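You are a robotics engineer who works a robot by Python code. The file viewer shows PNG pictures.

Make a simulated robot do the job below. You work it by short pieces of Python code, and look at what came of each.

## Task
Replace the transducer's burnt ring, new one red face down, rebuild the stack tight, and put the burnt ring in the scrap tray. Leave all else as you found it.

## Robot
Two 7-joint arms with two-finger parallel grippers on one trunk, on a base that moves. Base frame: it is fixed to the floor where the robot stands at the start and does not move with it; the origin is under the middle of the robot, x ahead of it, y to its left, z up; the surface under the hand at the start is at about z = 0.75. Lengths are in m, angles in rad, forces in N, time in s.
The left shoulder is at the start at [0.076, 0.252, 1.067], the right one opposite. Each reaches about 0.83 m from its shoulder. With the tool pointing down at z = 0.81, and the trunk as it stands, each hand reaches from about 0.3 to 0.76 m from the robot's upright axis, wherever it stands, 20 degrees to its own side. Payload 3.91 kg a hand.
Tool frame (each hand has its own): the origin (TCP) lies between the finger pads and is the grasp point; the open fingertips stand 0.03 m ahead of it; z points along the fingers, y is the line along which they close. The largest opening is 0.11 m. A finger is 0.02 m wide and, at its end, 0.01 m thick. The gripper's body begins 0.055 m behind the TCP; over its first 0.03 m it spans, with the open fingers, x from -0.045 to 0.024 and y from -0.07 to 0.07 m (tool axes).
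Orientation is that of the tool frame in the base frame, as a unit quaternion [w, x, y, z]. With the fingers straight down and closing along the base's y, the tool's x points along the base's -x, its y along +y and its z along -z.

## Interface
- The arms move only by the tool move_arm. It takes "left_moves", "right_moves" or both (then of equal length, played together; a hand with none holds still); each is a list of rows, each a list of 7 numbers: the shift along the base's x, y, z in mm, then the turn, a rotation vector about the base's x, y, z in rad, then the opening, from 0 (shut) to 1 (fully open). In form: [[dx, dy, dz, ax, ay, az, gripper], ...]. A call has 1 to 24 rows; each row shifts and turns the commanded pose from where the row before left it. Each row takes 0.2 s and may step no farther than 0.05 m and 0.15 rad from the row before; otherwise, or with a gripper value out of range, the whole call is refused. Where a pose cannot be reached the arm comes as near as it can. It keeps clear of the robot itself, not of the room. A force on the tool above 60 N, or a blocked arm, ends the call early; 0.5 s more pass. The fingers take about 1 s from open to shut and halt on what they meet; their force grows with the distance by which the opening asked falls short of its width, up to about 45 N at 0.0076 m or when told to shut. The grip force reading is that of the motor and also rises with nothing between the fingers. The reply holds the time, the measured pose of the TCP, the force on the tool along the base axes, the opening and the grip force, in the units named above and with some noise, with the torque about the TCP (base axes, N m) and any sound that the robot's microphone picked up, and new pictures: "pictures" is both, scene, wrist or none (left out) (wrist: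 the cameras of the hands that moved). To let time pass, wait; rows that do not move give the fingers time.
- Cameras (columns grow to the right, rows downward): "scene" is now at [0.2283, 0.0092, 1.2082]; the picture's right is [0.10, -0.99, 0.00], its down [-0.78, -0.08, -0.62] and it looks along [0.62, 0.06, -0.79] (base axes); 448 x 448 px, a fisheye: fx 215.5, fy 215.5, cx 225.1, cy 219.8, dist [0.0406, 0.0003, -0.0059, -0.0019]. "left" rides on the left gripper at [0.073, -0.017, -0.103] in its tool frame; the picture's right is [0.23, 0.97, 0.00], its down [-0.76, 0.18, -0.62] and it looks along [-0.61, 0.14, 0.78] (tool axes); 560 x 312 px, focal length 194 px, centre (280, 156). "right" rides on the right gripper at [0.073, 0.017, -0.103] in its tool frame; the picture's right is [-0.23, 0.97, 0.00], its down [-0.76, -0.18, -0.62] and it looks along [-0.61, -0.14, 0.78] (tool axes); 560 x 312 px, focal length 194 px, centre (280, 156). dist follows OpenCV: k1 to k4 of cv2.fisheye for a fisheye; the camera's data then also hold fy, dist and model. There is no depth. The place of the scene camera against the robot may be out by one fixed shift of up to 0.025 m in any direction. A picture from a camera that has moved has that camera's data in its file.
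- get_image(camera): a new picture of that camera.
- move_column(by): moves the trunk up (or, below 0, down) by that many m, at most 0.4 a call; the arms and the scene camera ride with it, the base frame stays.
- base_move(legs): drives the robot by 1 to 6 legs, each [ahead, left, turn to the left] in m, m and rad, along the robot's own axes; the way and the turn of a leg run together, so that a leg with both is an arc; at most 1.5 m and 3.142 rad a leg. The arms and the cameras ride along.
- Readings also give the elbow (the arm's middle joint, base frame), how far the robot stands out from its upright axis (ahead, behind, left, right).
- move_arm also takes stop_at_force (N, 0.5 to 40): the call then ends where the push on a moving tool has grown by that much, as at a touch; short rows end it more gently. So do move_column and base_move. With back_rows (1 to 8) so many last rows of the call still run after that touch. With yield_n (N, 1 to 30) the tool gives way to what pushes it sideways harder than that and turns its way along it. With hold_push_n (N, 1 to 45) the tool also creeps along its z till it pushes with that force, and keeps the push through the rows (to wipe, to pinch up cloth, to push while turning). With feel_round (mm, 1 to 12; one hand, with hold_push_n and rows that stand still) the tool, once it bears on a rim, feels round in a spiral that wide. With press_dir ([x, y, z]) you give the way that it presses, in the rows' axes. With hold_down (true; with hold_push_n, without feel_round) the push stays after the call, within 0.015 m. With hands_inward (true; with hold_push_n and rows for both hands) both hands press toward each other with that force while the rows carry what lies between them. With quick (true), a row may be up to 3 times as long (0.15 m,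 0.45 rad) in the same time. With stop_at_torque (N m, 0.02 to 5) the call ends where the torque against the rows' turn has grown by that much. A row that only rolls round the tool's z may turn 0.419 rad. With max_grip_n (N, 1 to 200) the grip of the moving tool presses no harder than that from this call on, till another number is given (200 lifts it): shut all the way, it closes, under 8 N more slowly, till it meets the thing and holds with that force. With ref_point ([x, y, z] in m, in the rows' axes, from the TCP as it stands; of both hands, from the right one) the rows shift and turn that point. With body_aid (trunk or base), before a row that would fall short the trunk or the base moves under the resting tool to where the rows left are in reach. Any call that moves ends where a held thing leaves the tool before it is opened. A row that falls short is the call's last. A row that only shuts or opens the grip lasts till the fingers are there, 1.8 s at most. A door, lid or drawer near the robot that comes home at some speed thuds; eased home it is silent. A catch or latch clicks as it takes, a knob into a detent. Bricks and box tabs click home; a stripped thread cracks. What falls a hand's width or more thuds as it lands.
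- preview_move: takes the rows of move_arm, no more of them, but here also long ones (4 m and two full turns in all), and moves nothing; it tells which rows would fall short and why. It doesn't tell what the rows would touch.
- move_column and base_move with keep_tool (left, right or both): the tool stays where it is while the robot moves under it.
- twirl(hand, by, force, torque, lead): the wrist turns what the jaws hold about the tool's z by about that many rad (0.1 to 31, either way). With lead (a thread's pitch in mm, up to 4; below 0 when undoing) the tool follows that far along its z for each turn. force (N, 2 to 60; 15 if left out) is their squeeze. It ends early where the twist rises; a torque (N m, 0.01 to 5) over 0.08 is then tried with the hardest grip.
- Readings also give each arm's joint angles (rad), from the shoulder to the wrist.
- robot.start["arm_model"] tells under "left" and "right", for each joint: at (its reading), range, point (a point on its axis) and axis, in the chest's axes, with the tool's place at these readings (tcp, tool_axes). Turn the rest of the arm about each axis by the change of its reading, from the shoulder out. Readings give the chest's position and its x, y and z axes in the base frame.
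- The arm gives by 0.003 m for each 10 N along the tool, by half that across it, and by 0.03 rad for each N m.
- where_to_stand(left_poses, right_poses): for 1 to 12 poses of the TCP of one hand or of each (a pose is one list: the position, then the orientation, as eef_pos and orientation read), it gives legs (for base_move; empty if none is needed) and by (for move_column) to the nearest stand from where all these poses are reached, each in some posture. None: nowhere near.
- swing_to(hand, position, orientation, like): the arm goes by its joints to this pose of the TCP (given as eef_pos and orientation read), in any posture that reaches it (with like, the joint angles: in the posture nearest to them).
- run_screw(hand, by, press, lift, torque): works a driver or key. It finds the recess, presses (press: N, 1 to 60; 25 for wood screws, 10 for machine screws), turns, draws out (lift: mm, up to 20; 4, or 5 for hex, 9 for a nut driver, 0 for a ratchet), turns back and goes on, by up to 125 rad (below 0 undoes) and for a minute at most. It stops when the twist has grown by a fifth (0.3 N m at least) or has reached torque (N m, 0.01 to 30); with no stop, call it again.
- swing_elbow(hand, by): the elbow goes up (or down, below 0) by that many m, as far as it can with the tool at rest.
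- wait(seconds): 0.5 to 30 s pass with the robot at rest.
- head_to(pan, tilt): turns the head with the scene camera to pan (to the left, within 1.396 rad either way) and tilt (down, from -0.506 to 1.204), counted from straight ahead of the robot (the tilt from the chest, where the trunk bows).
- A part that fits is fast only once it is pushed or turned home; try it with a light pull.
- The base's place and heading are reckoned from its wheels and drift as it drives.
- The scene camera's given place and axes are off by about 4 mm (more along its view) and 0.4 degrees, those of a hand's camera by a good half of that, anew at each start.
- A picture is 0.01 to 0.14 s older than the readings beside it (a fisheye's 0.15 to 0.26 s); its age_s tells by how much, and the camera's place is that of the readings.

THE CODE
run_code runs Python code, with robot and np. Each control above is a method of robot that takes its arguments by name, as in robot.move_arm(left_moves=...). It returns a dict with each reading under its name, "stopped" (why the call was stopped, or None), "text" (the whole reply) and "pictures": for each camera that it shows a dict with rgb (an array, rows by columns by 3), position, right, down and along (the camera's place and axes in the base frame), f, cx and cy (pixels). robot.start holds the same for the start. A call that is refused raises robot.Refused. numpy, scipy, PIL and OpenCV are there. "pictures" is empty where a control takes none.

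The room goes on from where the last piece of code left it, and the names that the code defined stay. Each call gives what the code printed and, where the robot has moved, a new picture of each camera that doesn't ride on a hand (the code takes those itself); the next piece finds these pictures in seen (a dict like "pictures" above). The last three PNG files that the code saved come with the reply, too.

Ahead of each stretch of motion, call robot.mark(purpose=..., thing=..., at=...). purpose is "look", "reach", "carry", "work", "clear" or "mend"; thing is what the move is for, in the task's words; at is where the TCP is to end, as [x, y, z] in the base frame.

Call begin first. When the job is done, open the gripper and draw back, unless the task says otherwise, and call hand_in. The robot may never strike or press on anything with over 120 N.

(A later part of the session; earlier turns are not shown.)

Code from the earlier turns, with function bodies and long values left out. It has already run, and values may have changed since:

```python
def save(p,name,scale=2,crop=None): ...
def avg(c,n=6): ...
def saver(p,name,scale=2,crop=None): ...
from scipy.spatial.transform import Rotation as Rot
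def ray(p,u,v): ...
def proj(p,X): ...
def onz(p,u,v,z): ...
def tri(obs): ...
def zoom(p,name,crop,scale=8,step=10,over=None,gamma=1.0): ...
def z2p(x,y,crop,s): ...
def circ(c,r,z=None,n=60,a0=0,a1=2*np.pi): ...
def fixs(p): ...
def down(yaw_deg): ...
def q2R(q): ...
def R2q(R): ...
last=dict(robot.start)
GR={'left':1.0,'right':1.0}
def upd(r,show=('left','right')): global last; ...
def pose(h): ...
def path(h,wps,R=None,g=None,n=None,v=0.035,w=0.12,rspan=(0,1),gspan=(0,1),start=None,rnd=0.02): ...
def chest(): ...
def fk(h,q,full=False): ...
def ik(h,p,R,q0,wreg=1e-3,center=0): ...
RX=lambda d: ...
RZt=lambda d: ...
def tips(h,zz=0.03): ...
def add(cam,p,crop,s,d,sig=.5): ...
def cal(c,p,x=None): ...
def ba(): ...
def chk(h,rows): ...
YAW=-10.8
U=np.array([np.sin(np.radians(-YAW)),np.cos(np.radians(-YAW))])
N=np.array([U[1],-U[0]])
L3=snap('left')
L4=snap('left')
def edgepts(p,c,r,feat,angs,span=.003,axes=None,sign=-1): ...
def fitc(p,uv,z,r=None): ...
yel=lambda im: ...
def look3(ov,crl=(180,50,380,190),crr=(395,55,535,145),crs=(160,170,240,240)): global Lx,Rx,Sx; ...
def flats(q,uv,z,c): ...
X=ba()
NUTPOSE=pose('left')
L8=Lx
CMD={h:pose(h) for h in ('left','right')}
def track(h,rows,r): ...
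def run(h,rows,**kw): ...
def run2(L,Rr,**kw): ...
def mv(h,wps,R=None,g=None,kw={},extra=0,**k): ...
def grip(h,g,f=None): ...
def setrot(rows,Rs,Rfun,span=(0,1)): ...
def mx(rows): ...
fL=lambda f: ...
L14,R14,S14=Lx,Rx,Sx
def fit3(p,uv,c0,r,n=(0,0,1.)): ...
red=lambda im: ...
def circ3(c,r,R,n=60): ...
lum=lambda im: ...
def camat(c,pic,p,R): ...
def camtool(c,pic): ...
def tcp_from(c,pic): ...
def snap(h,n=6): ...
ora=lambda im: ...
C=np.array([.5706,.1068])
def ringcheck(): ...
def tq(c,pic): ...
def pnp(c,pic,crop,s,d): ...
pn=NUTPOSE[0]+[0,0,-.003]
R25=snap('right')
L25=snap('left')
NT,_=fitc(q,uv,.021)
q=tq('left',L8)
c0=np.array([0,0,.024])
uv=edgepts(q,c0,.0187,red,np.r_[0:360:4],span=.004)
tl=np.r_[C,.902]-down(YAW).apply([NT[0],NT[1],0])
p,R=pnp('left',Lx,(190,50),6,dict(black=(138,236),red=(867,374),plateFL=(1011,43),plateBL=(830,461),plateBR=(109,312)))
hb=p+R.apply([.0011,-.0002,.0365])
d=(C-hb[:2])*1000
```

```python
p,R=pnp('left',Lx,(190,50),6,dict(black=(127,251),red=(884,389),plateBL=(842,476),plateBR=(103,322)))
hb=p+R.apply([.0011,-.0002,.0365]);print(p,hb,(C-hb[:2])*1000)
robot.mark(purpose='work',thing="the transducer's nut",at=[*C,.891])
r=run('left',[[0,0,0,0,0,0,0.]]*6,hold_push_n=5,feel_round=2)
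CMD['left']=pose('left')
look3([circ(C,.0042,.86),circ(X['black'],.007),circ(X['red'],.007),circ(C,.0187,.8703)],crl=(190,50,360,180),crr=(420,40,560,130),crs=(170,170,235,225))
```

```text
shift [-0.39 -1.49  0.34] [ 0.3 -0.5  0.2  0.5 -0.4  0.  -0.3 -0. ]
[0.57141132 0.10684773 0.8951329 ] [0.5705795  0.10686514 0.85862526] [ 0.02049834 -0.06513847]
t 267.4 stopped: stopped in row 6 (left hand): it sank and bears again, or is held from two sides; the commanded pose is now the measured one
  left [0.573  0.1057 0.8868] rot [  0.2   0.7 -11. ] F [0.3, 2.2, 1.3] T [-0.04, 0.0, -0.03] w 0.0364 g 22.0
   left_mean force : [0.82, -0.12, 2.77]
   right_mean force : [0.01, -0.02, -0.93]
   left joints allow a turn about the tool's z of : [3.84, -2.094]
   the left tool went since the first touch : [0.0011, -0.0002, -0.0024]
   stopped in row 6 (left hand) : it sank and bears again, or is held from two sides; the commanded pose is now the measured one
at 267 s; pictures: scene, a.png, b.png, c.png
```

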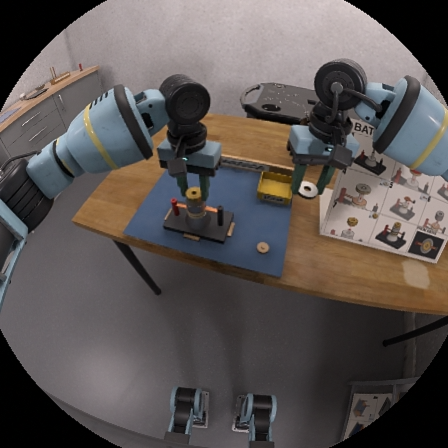

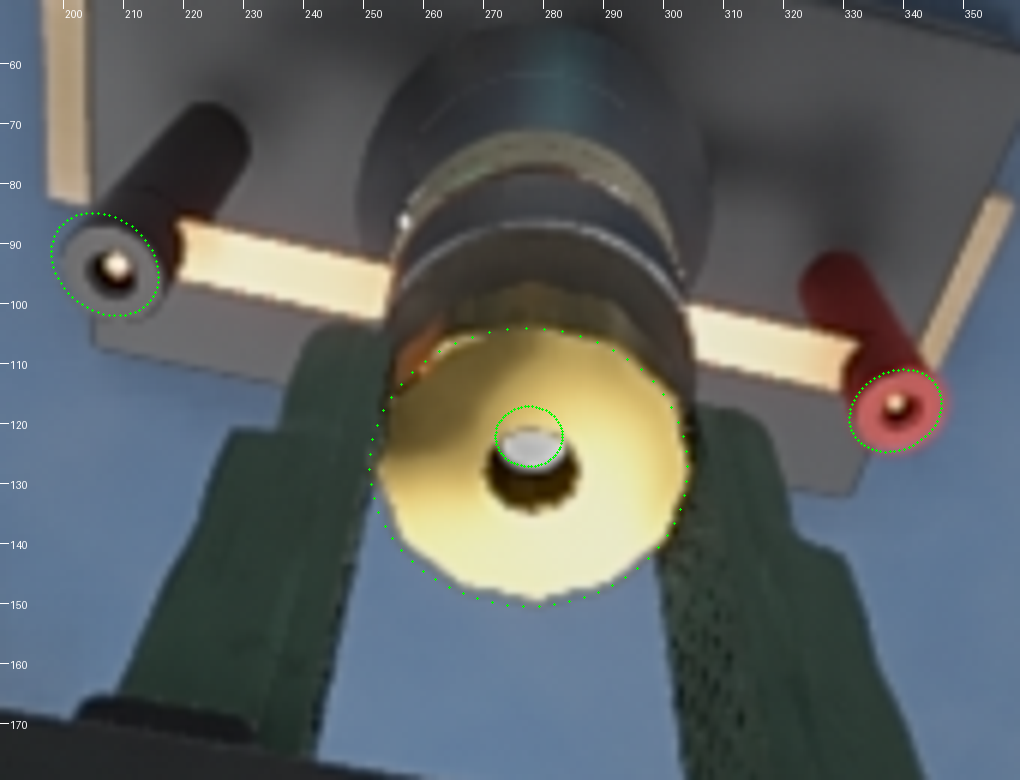

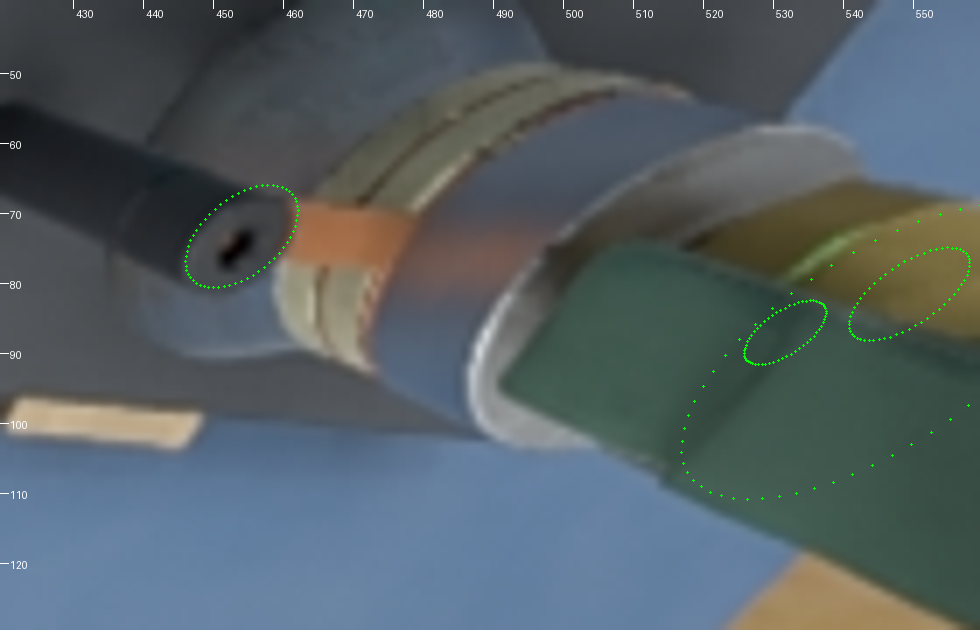

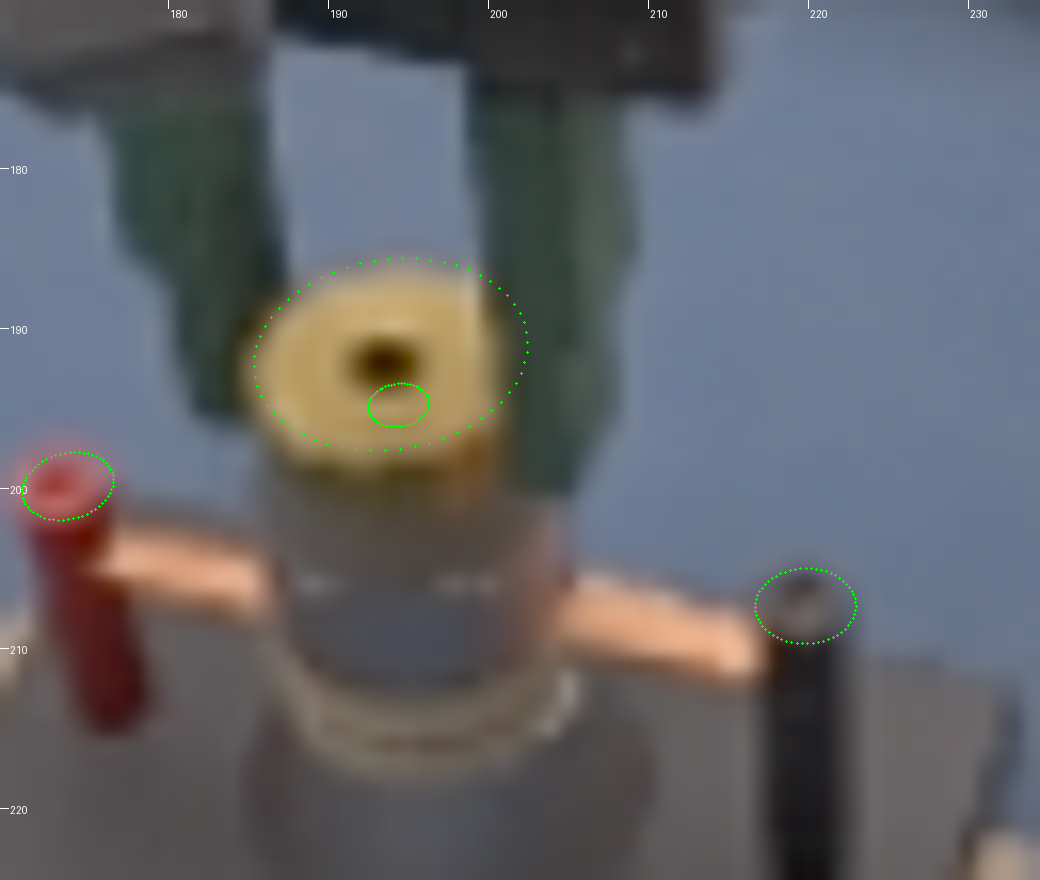

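```python
L26,R26,S26=Lx,Rx,Sx
p,R=pose('left');ref=[float(x) for x in R.apply([.0011,-.0002,.028])]
e=(down(-11)*R.inv()).as_rotvec()
rows=[[0,0,0,float(e[0]),float(e[1]),-.07,0.]]+[[0,0,0,0,0,-.14,0.]]*19
robot.mark(purpose='work',thing="the transducer's nut",at=[*C,.882])
r=run('left',chk('left',rows),hold_push_n=4,stop_at_torque=.4,ref_point=ref)
CMD['left']=pose('left');print(last['left_joint angles'])
look3([circ(C,.0042,.86),circ(X['black'],.007),circ(X['red'],.007),circ(C,.0187,.8675)],crl=(190,30,360,180),crr=(420,40,560,130),crs=(170,170,235,225))
```

```text
t 271.8 stopped: None
  left [0.5697 0.1061 0.8867] rot [   0.2    0.  -167.3] F [-3.5, 4.1, 2.1] T [-0.07, -0.04, 0.05] w 0.0364 g 22.2
   left joints allow a turn about the tool's z of : [1.047, -4.887]
[2.012, 0.4, -1.349, 1.477, 1.44, -1.733, -1.868]
at 272 s; pictures: scene, a.png, b.png, c.png
```

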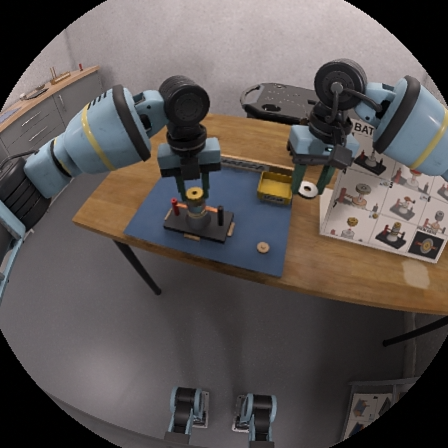

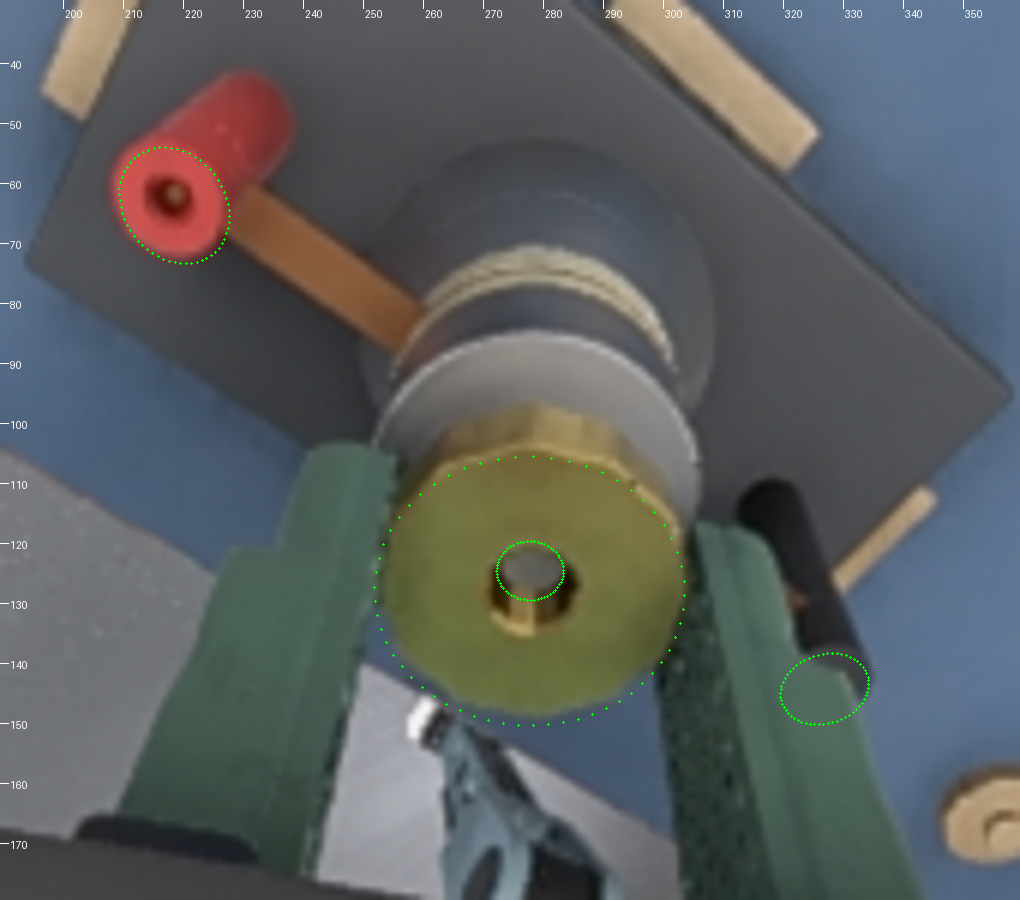

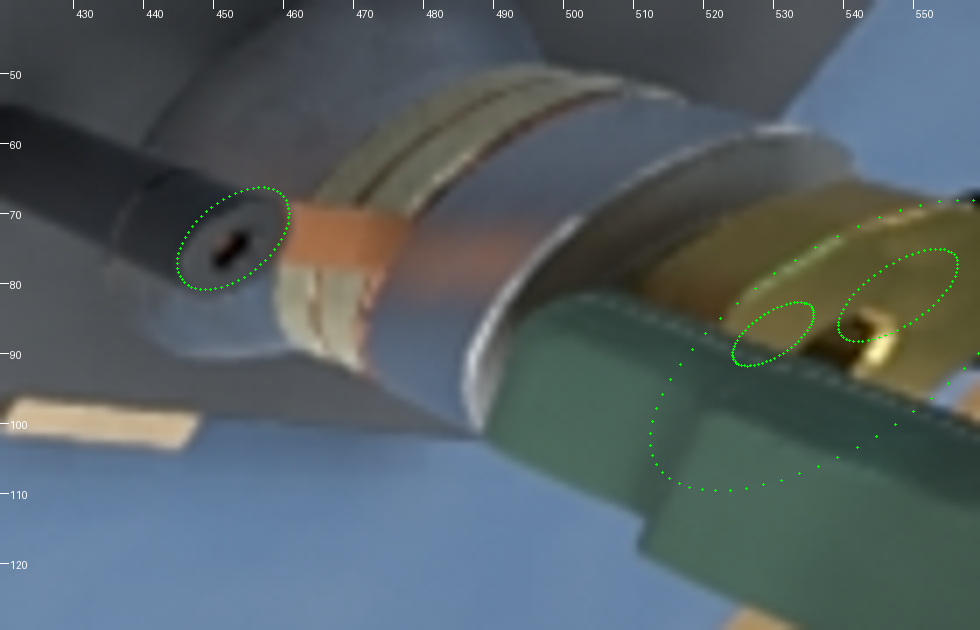

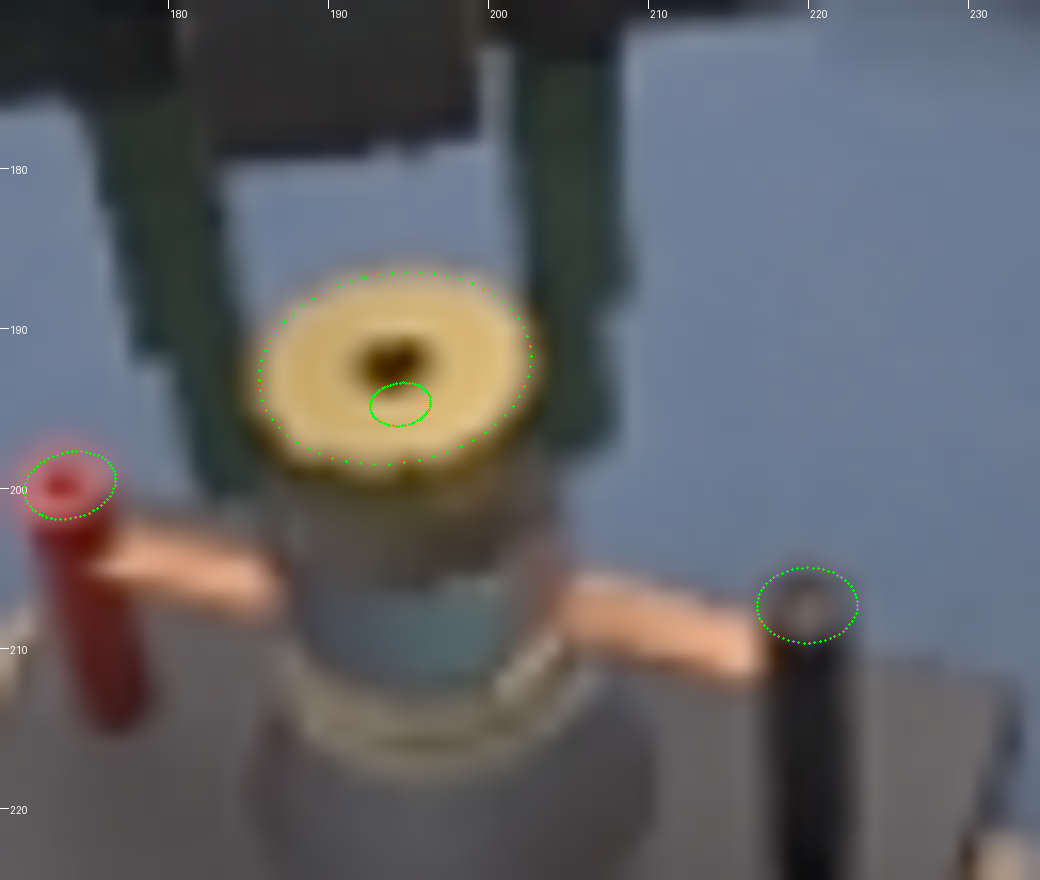

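```python
robot.mark(purpose='work',thing="the transducer's nut",at=[*C,.882])
r=upd(robot.twirl(hand='left',by=31,force=20,torque=0.9,lead=1.25),('left',));print(last['left_joint angles'])
CMD['left']=pose('left');GR['left']=last['left_gripper_width']/.11
look3([circ(C,.0042,.86),circ(X['black'],.007),circ(X['red'],.007),circ(C,.0187,.862)],crl=(190,30,360,180),crr=(240,40,560,170),crs=(170,170,235,225))
```

```text
t 339.8 stopped: the twist at the wrist rose to the torque asked for
  left [0.5713 0.1056 0.8805] rot [  0.    0.5 -52.8] F [0.2, -1.0, -0.1] T [-0.02, 0.04, 0.02] w 0.0556 g 0.1
   left_mean force : [-0.2, 0.12, -0.23]
   right_mean force : [-0.03, 0.23, -0.99]
   fingers rolled : 22.742
   strokes : 11
[1.745, 0.286, -0.948, 1.461, 1.107, -2.002, 0.033]
at 340 s; pictures: scene, a.png, b.png, c.png
```

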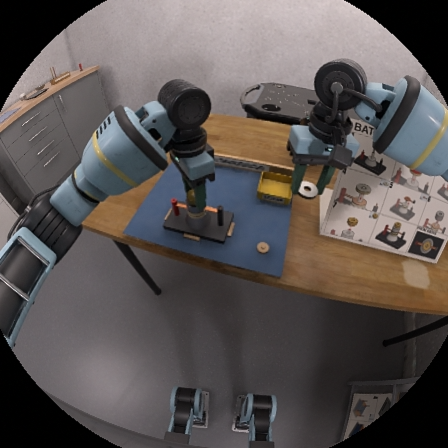

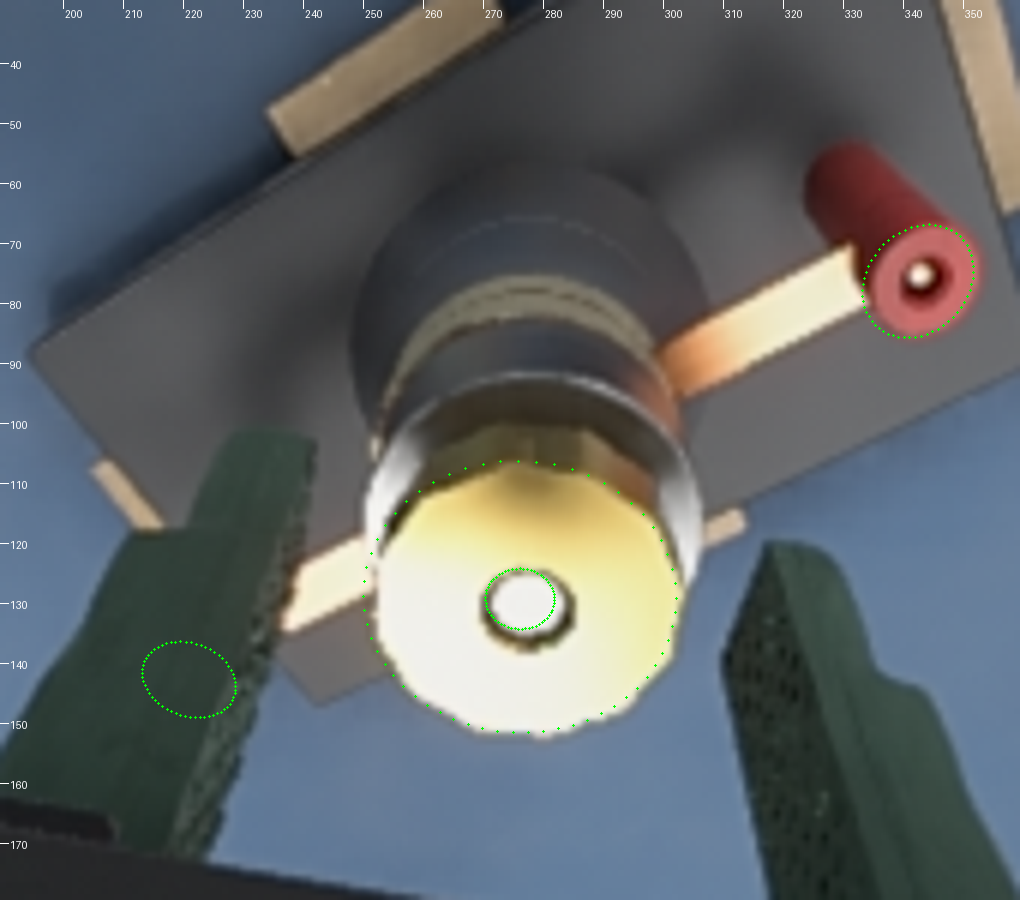

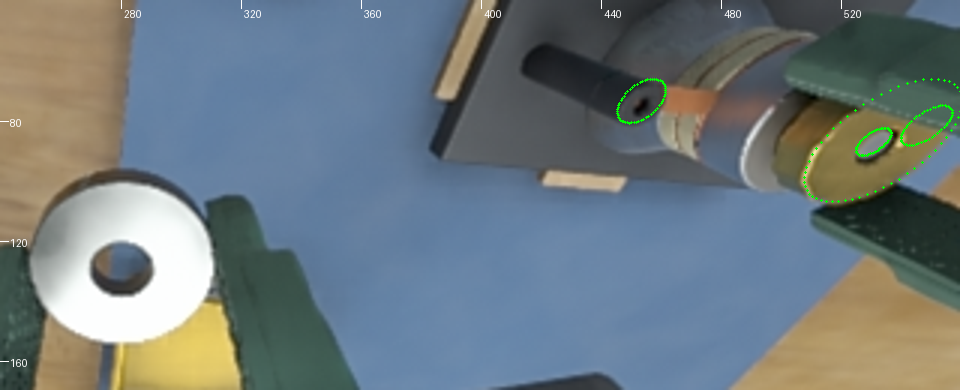

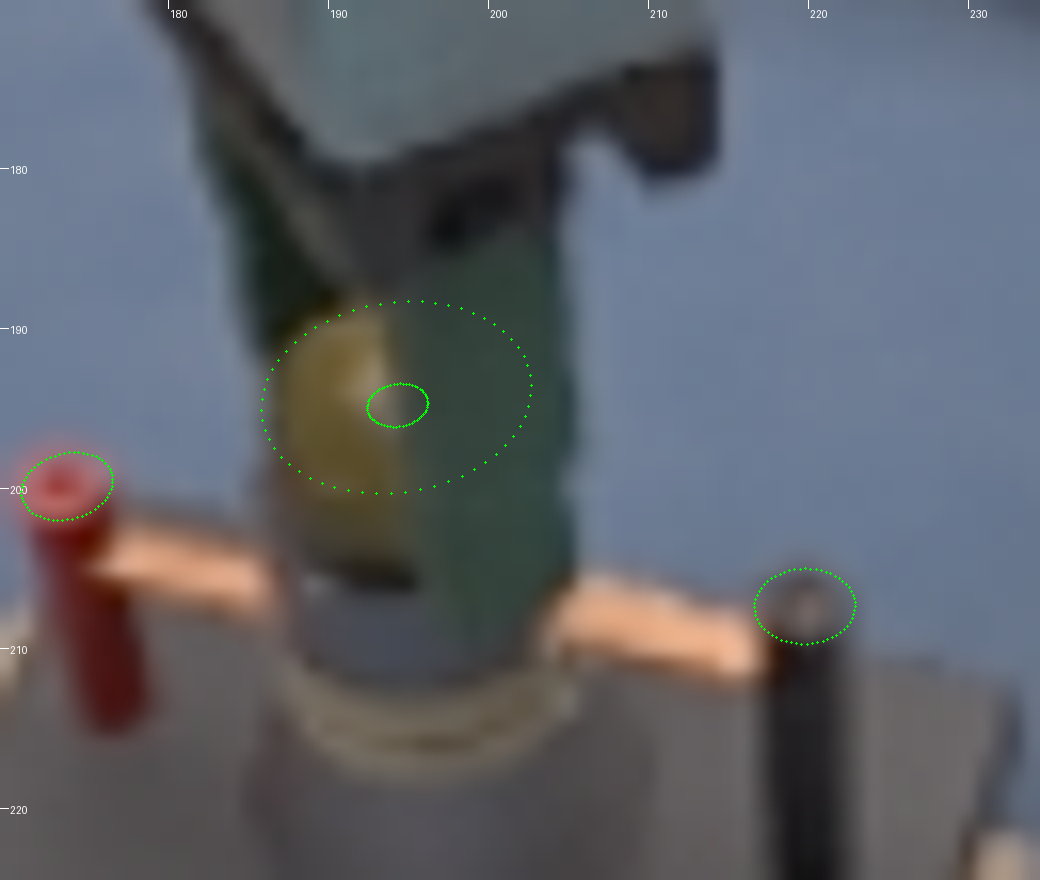

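```python
L27,R27=Lx,Rx
ims=[]
for nm,pic,cc in (('orig',L3,(278,131)),('1turn',L4,(278,126)),('now',L27,(278,131))):
    im=pic['rgb'][cc[1]-13:cc[1]+13,cc[0]-13:cc[0]+13];ims.append(im)
    pr=im[:,11:15,2].mean(1);print(nm,pr.round().astype(int))
    g=im[...,0];dark=np.clip((np.median(g[[0,-1]])-g)/np.median(g[[0,-1]]),0,1);dark[dark<.08]=0
    print('  dark area',dark.sum().round(1),'lower col',dark[13:,11:15].mean(1).sum().round(2))
save(np.hstack(ims),'a.png',16)
for nm,pic in (('orig',L3),('now',L27)):
    q=cal('left',pic);uv=edgepts(q,[*C,.862],.0187,red,np.r_[0:360:2],span=.003);c,_=fitc(q,uv,.862);print(nm,c,flats(q,uv,.862,c[:2]))
zoom(cal('right',R27),'b.png',(440,40,560,120),10,over=[circ(C,.0042,.86),circ(C,.0187,.862)])
```

```text
orig [127 129 130 130 132 140 140 124 219 238 238 238 238 238 238 240 226  92
   3  64 170 203 205 202 199 196]
  dark area 53.3 lower col 1.98
1turn [123 124 126 129 133 139 144 198 222 228 228 228 228 228 230 217  90   8
   7  66 166 202 206 204 202 200]
  dark area 64.3 lower col 2.69
now [113 123 133 141 149 159 155 127 215 234 234 234 234 234 234 236 227 144
  45  50 108 211 229 229 228 228]
  dark area 48.2 lower col 1.98
orig [0.57116 0.10632 0.01849] (np.float64(20.26107969626644), np.float64(0.16493629111326402))
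now [0.57164 0.10715 0.01842] (np.float64(14.081267376857431), np.float64(0.30296030320436135))
at 340 s; pictures: a.png, b.png
```

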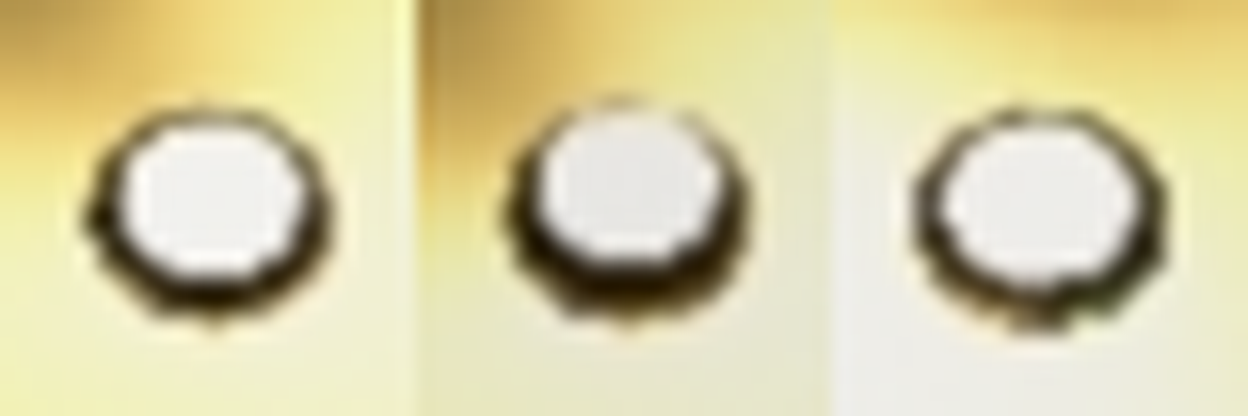

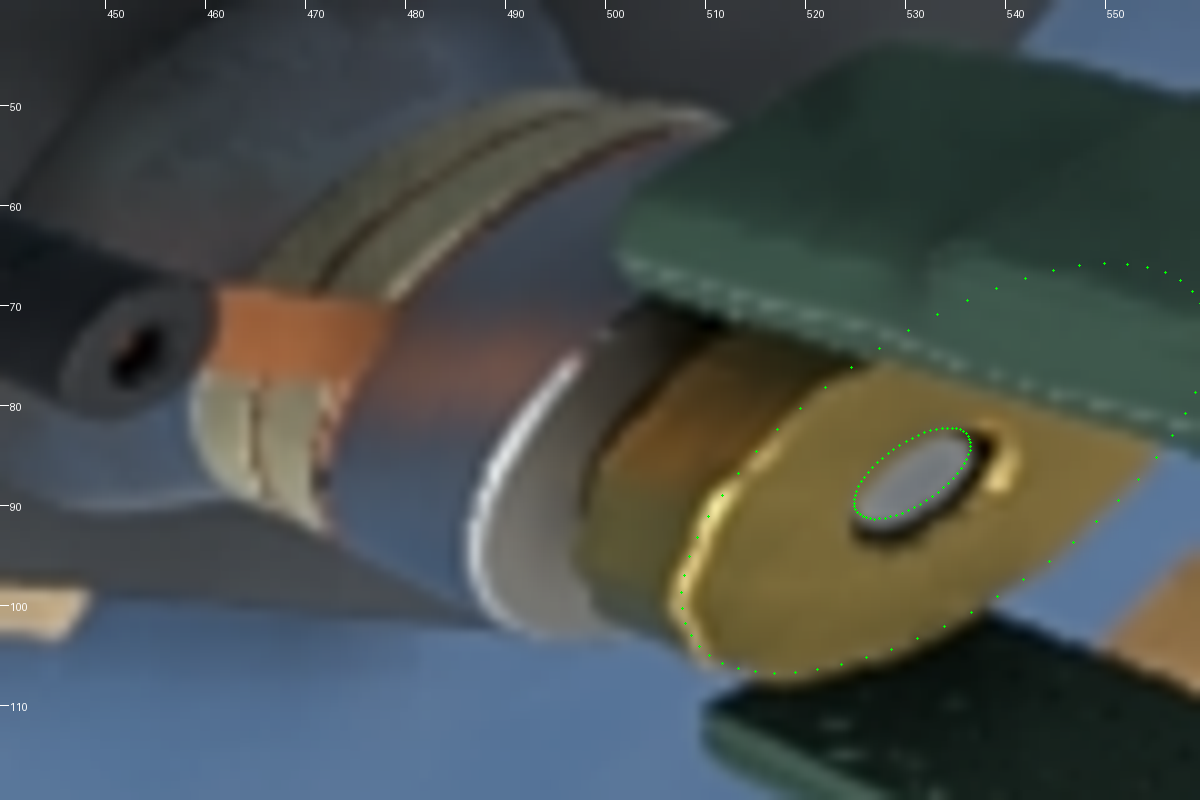

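```python
qa_,qs_=cal('left',L14),cal('scene',S14)
print('sheet TL',tri([(qa_,161,2.5),(qs_,349.5,118.7)]))
print('holder top',tri([(qa_,65,47),(qs_,315,128)]))
S=cal('scene',Sx)
T=np.array([.708,-.094])
zoom(S,'a.png',(240,150,320,220),12,over=[circ(T,.022,.763)]+[np.array([[*(T+.046*a*U+.046*b*N),.787] for a in(-1,1) for b in np.linspace(-1,1,15)])],gamma=.8)
zoom(qa_,'b.png',(100,105,200,175),10,over=[circ(T,.022,.763)]+[np.array([[*(T+.046*a*U+.046*b*N),.787] for a in(-1,1) for b in np.linspace(-1,1,15)])])
q,e,m=ik('right',np.r_[T,.795],down(YAW),np.array(last['right_joint angles']));print(q.round(2),e,fk('right',q,True)[2][[3,4,5]].round(3))
```

```text
sheet TL (array([ 0.71407548, -0.23736207,  1.01536142]), [1.4, 1.4])
holder top (array([ 0.92753024, -0.23333606,  0.88011107]), [7.3, 7.3])
[ 2.01 -0.15 -1.54  0.19 -1.65  1.44 -2.61] 0.032922916918651575 [[ 0.398 -0.171  1.023]
 [ 0.5   -0.167  1.01 ]
 [ 0.696 -0.097  0.986]]
at 340 s; pictures: a.png, b.png
```

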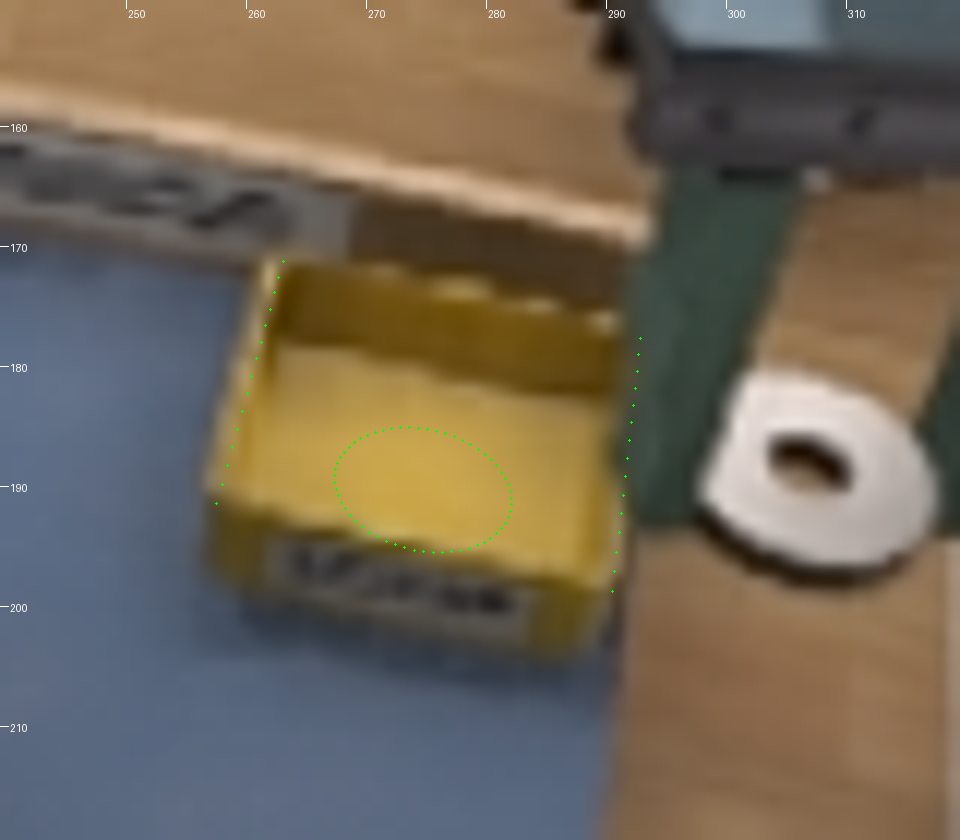

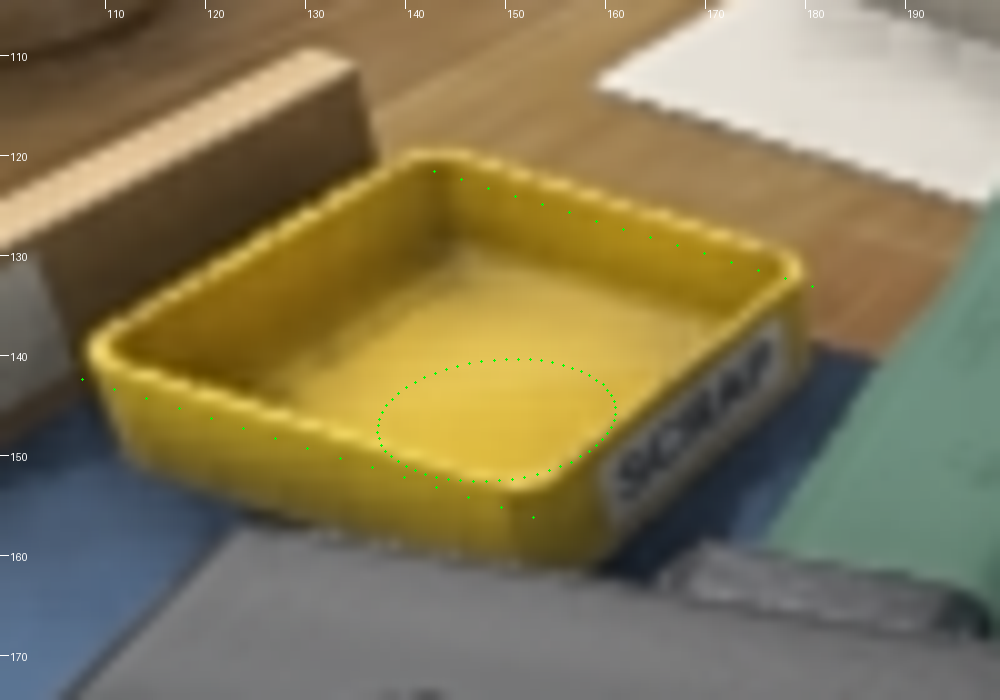

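```python
RTr=Rot.from_rotvec(np.radians(-8)*np.r_[U,0])*down(YAW)
T=np.array([.699,-.090])
tr=np.r_[T,.775]-RTr.apply([0,0,.032])
pl=CMD['left'][0]
Lr=path('left',[[pl[0],pl[1],.96],[.50,.27,1.0]],down(-10),None,start=CMD['left'],n=14,rspan=(.2,1),rnd=.04)
Rr=path('right',[[tr[0],tr[1],.89],tr],RTr,start=CMD['right'],n=14,rspan=(0,.6),rnd=.04)
robot.mark(purpose='carry',thing="the burnt ring",at=[float(tr[0]),float(tr[1]),.797])
r=run2(Lr,Rr)
r=run('right',chk('right',[[0,0,-1.5,0,0,0,0.]]*12),stop_at_force=2.5)
look3([tips('right')],crl=(20,20,340,190),crr=(160,20,400,190),crs=(160,140,320,250))
```

```text
t 343.1 stopped: None
  left [0.4999 0.2709 1.0012] rot [  0.   -0.3 -10. ] F [0.3, -0.7, -0.8] T [-0.01, -0.01, 0.02] w 0.0556 g 0.2
  right [ 0.6942 -0.0887  0.8053] rot [ -0.6  -8.  -10.6] F [1.6, 0.0, -0.1] T [0.01, -0.04, 0.01] w 0.0433 g 13.3
   left joints allow a turn about the tool's z of : [3.665, -2.269]
   right joints allow a turn about the tool's z of : [5.236, -0.698]
t 345.1 stopped: stopped in row 7 (right hand): the force on the tool changed by as much as was asked; the commanded pose now lies on the row's line, as far along as the tool got
  right [ 0.6938 -0.0892  0.7971] rot [ -0.6  -7.9 -10.7] F [-0.4, 0.2, -0.5] T [-0.02, 0.05, 0.02] w 0.0433 g 13.2
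   right joints allow a turn about the tool's z of : [5.236, -0.698]
   stopped in row 7 (right hand) : the force on the tool changed by as much as was asked; the commanded pose now lies on the row's line, as far along as the tool got
at 345 s; pictures: scene, a.png, b.png, c.png
```

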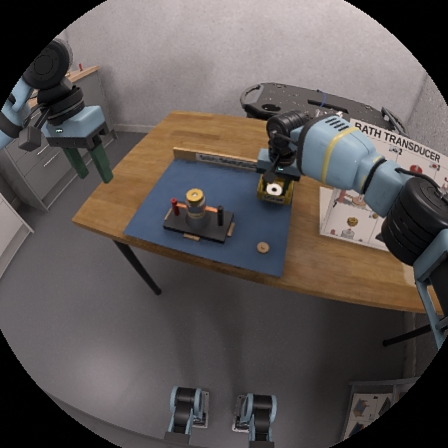

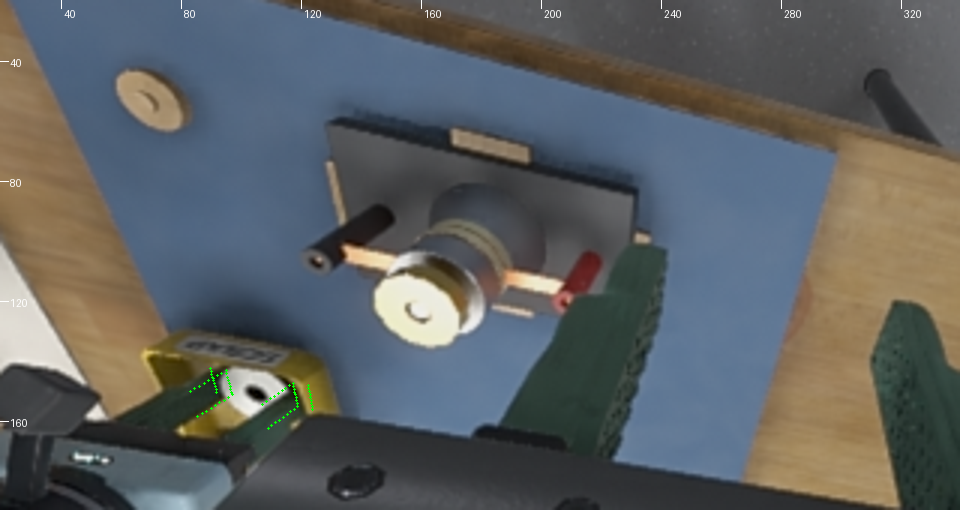

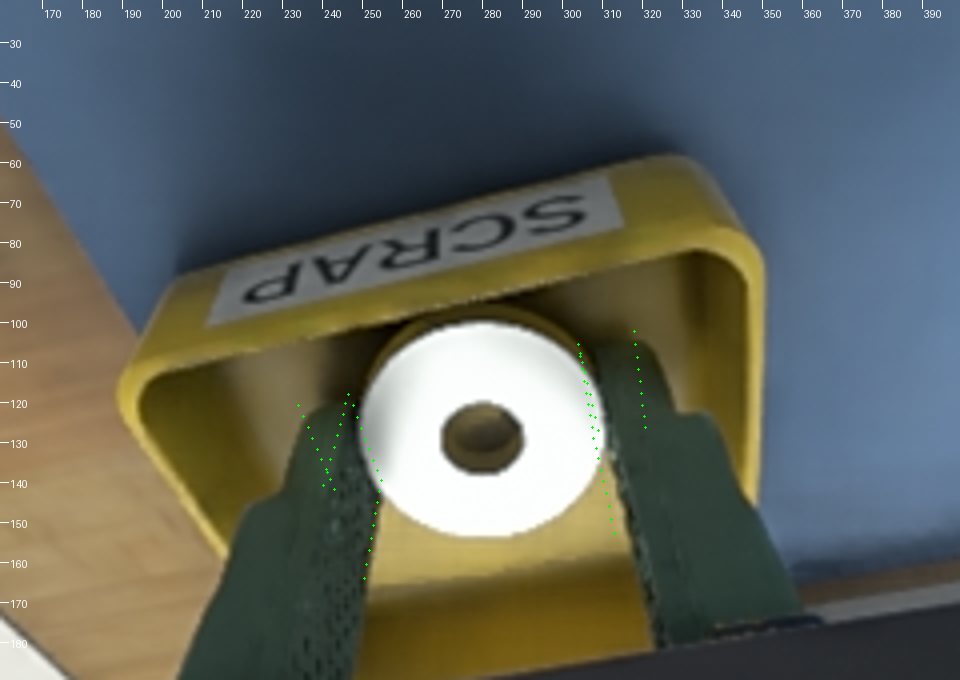

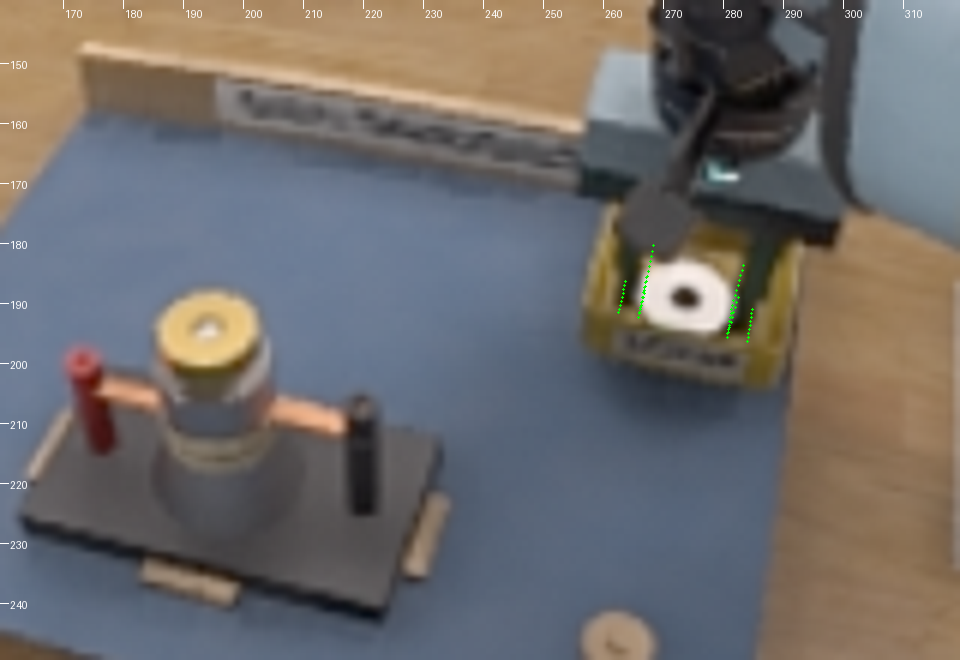

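```python
END=[.53,-.125,.97]
robot.mark(purpose='clear',thing="the burnt ring",at=END)
grip('right',.48)
p=CMD['right'][0]
mv('right',[[p[0]-.01,p[1],.90],END],down(0),.6,rspan=(.25,1),gspan=(.3,1),n=12,rnd=.04)
look3(None,crl=(40,20,260,180),crr=(250,10,560,190),crs=(110,90,448,290))
```

```text
t 345.6 stopped: None
  right [ 0.6938 -0.0893  0.7971] rot [ -0.6  -7.9 -10.7] F [0.5, -1.0, -1.1] T [-0.01, 0.02, 0.0] w 0.0534 g 0.1
   left_mean force : [0.12, -0.14, 0.13]
   right_mean force : [0.13, -0.04, 0.11]
   right joints allow a turn about the tool's z of : [5.236, -0.698]
t 348.5 stopped: None
  right [ 0.529  -0.1253  0.9737] rot [ 0.  -0.2  0. ] F [0.0, 0.3, -0.3] T [-0.01, 0.01, -0.03] w 0.0641 g 0.1
   right joints allow a turn about the tool's z of : [5.061, -0.873]
at 348 s; pictures: scene, a.png, b.png, c.png
```

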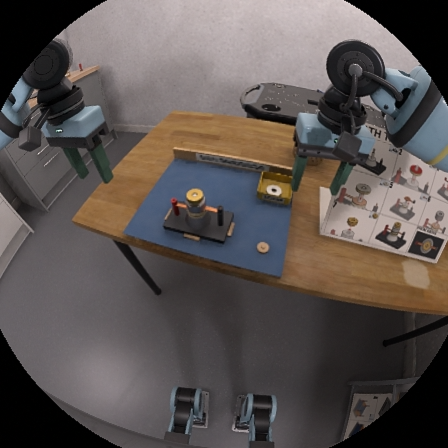

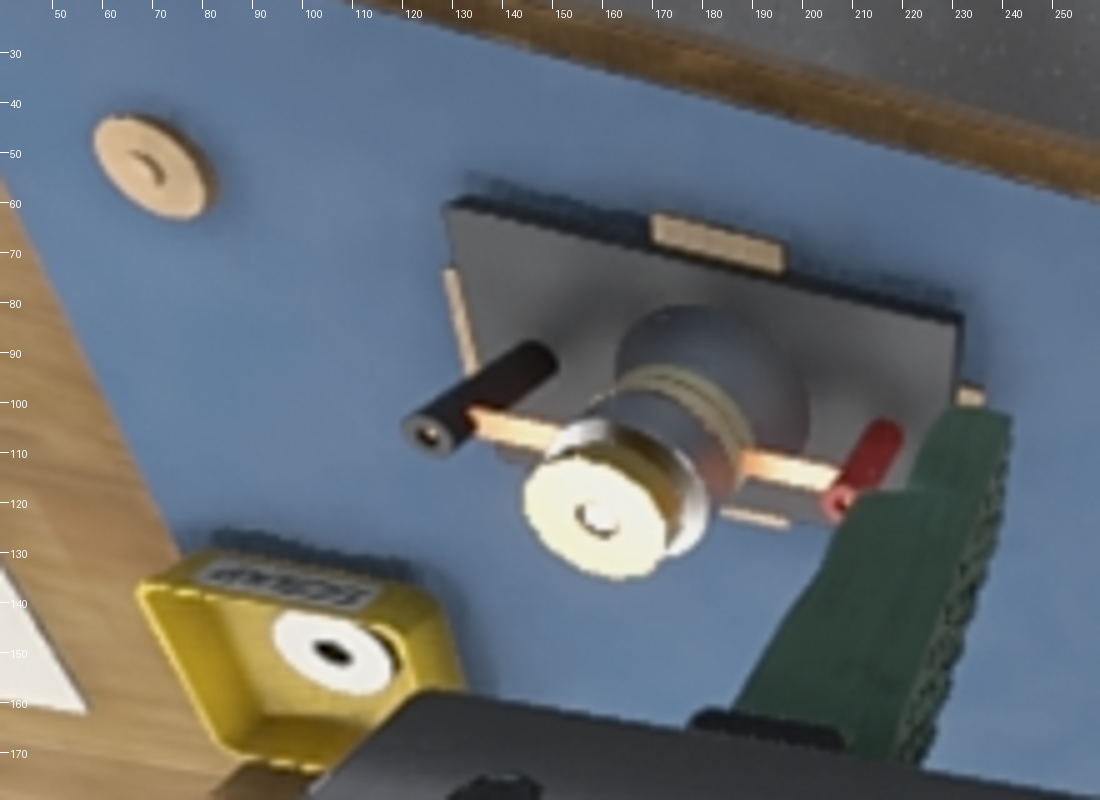

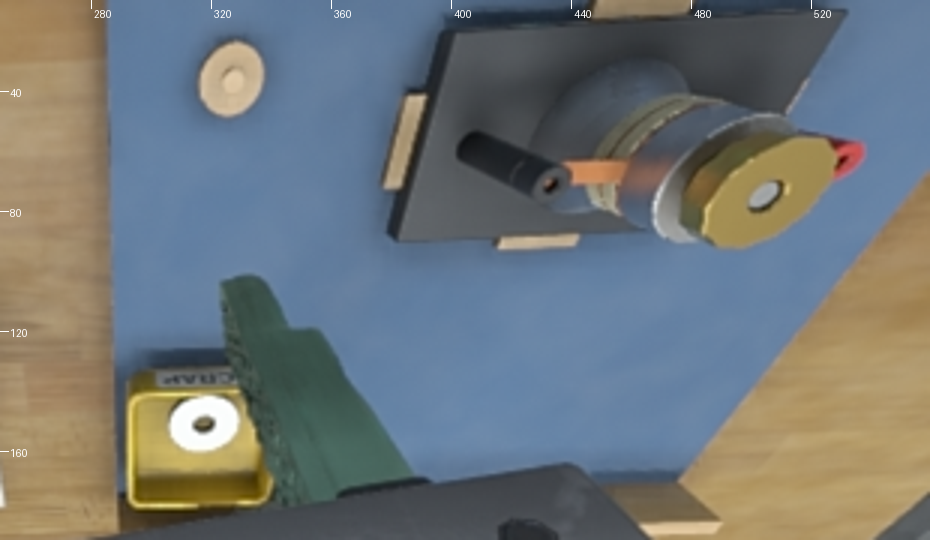

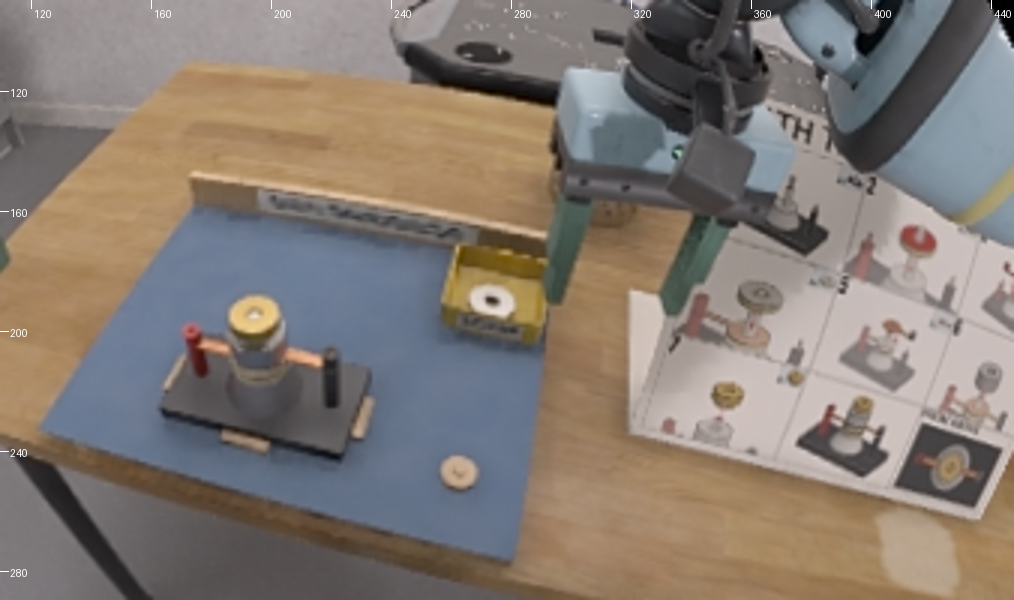

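Request:
hand_in()

```text
Handed in.
```

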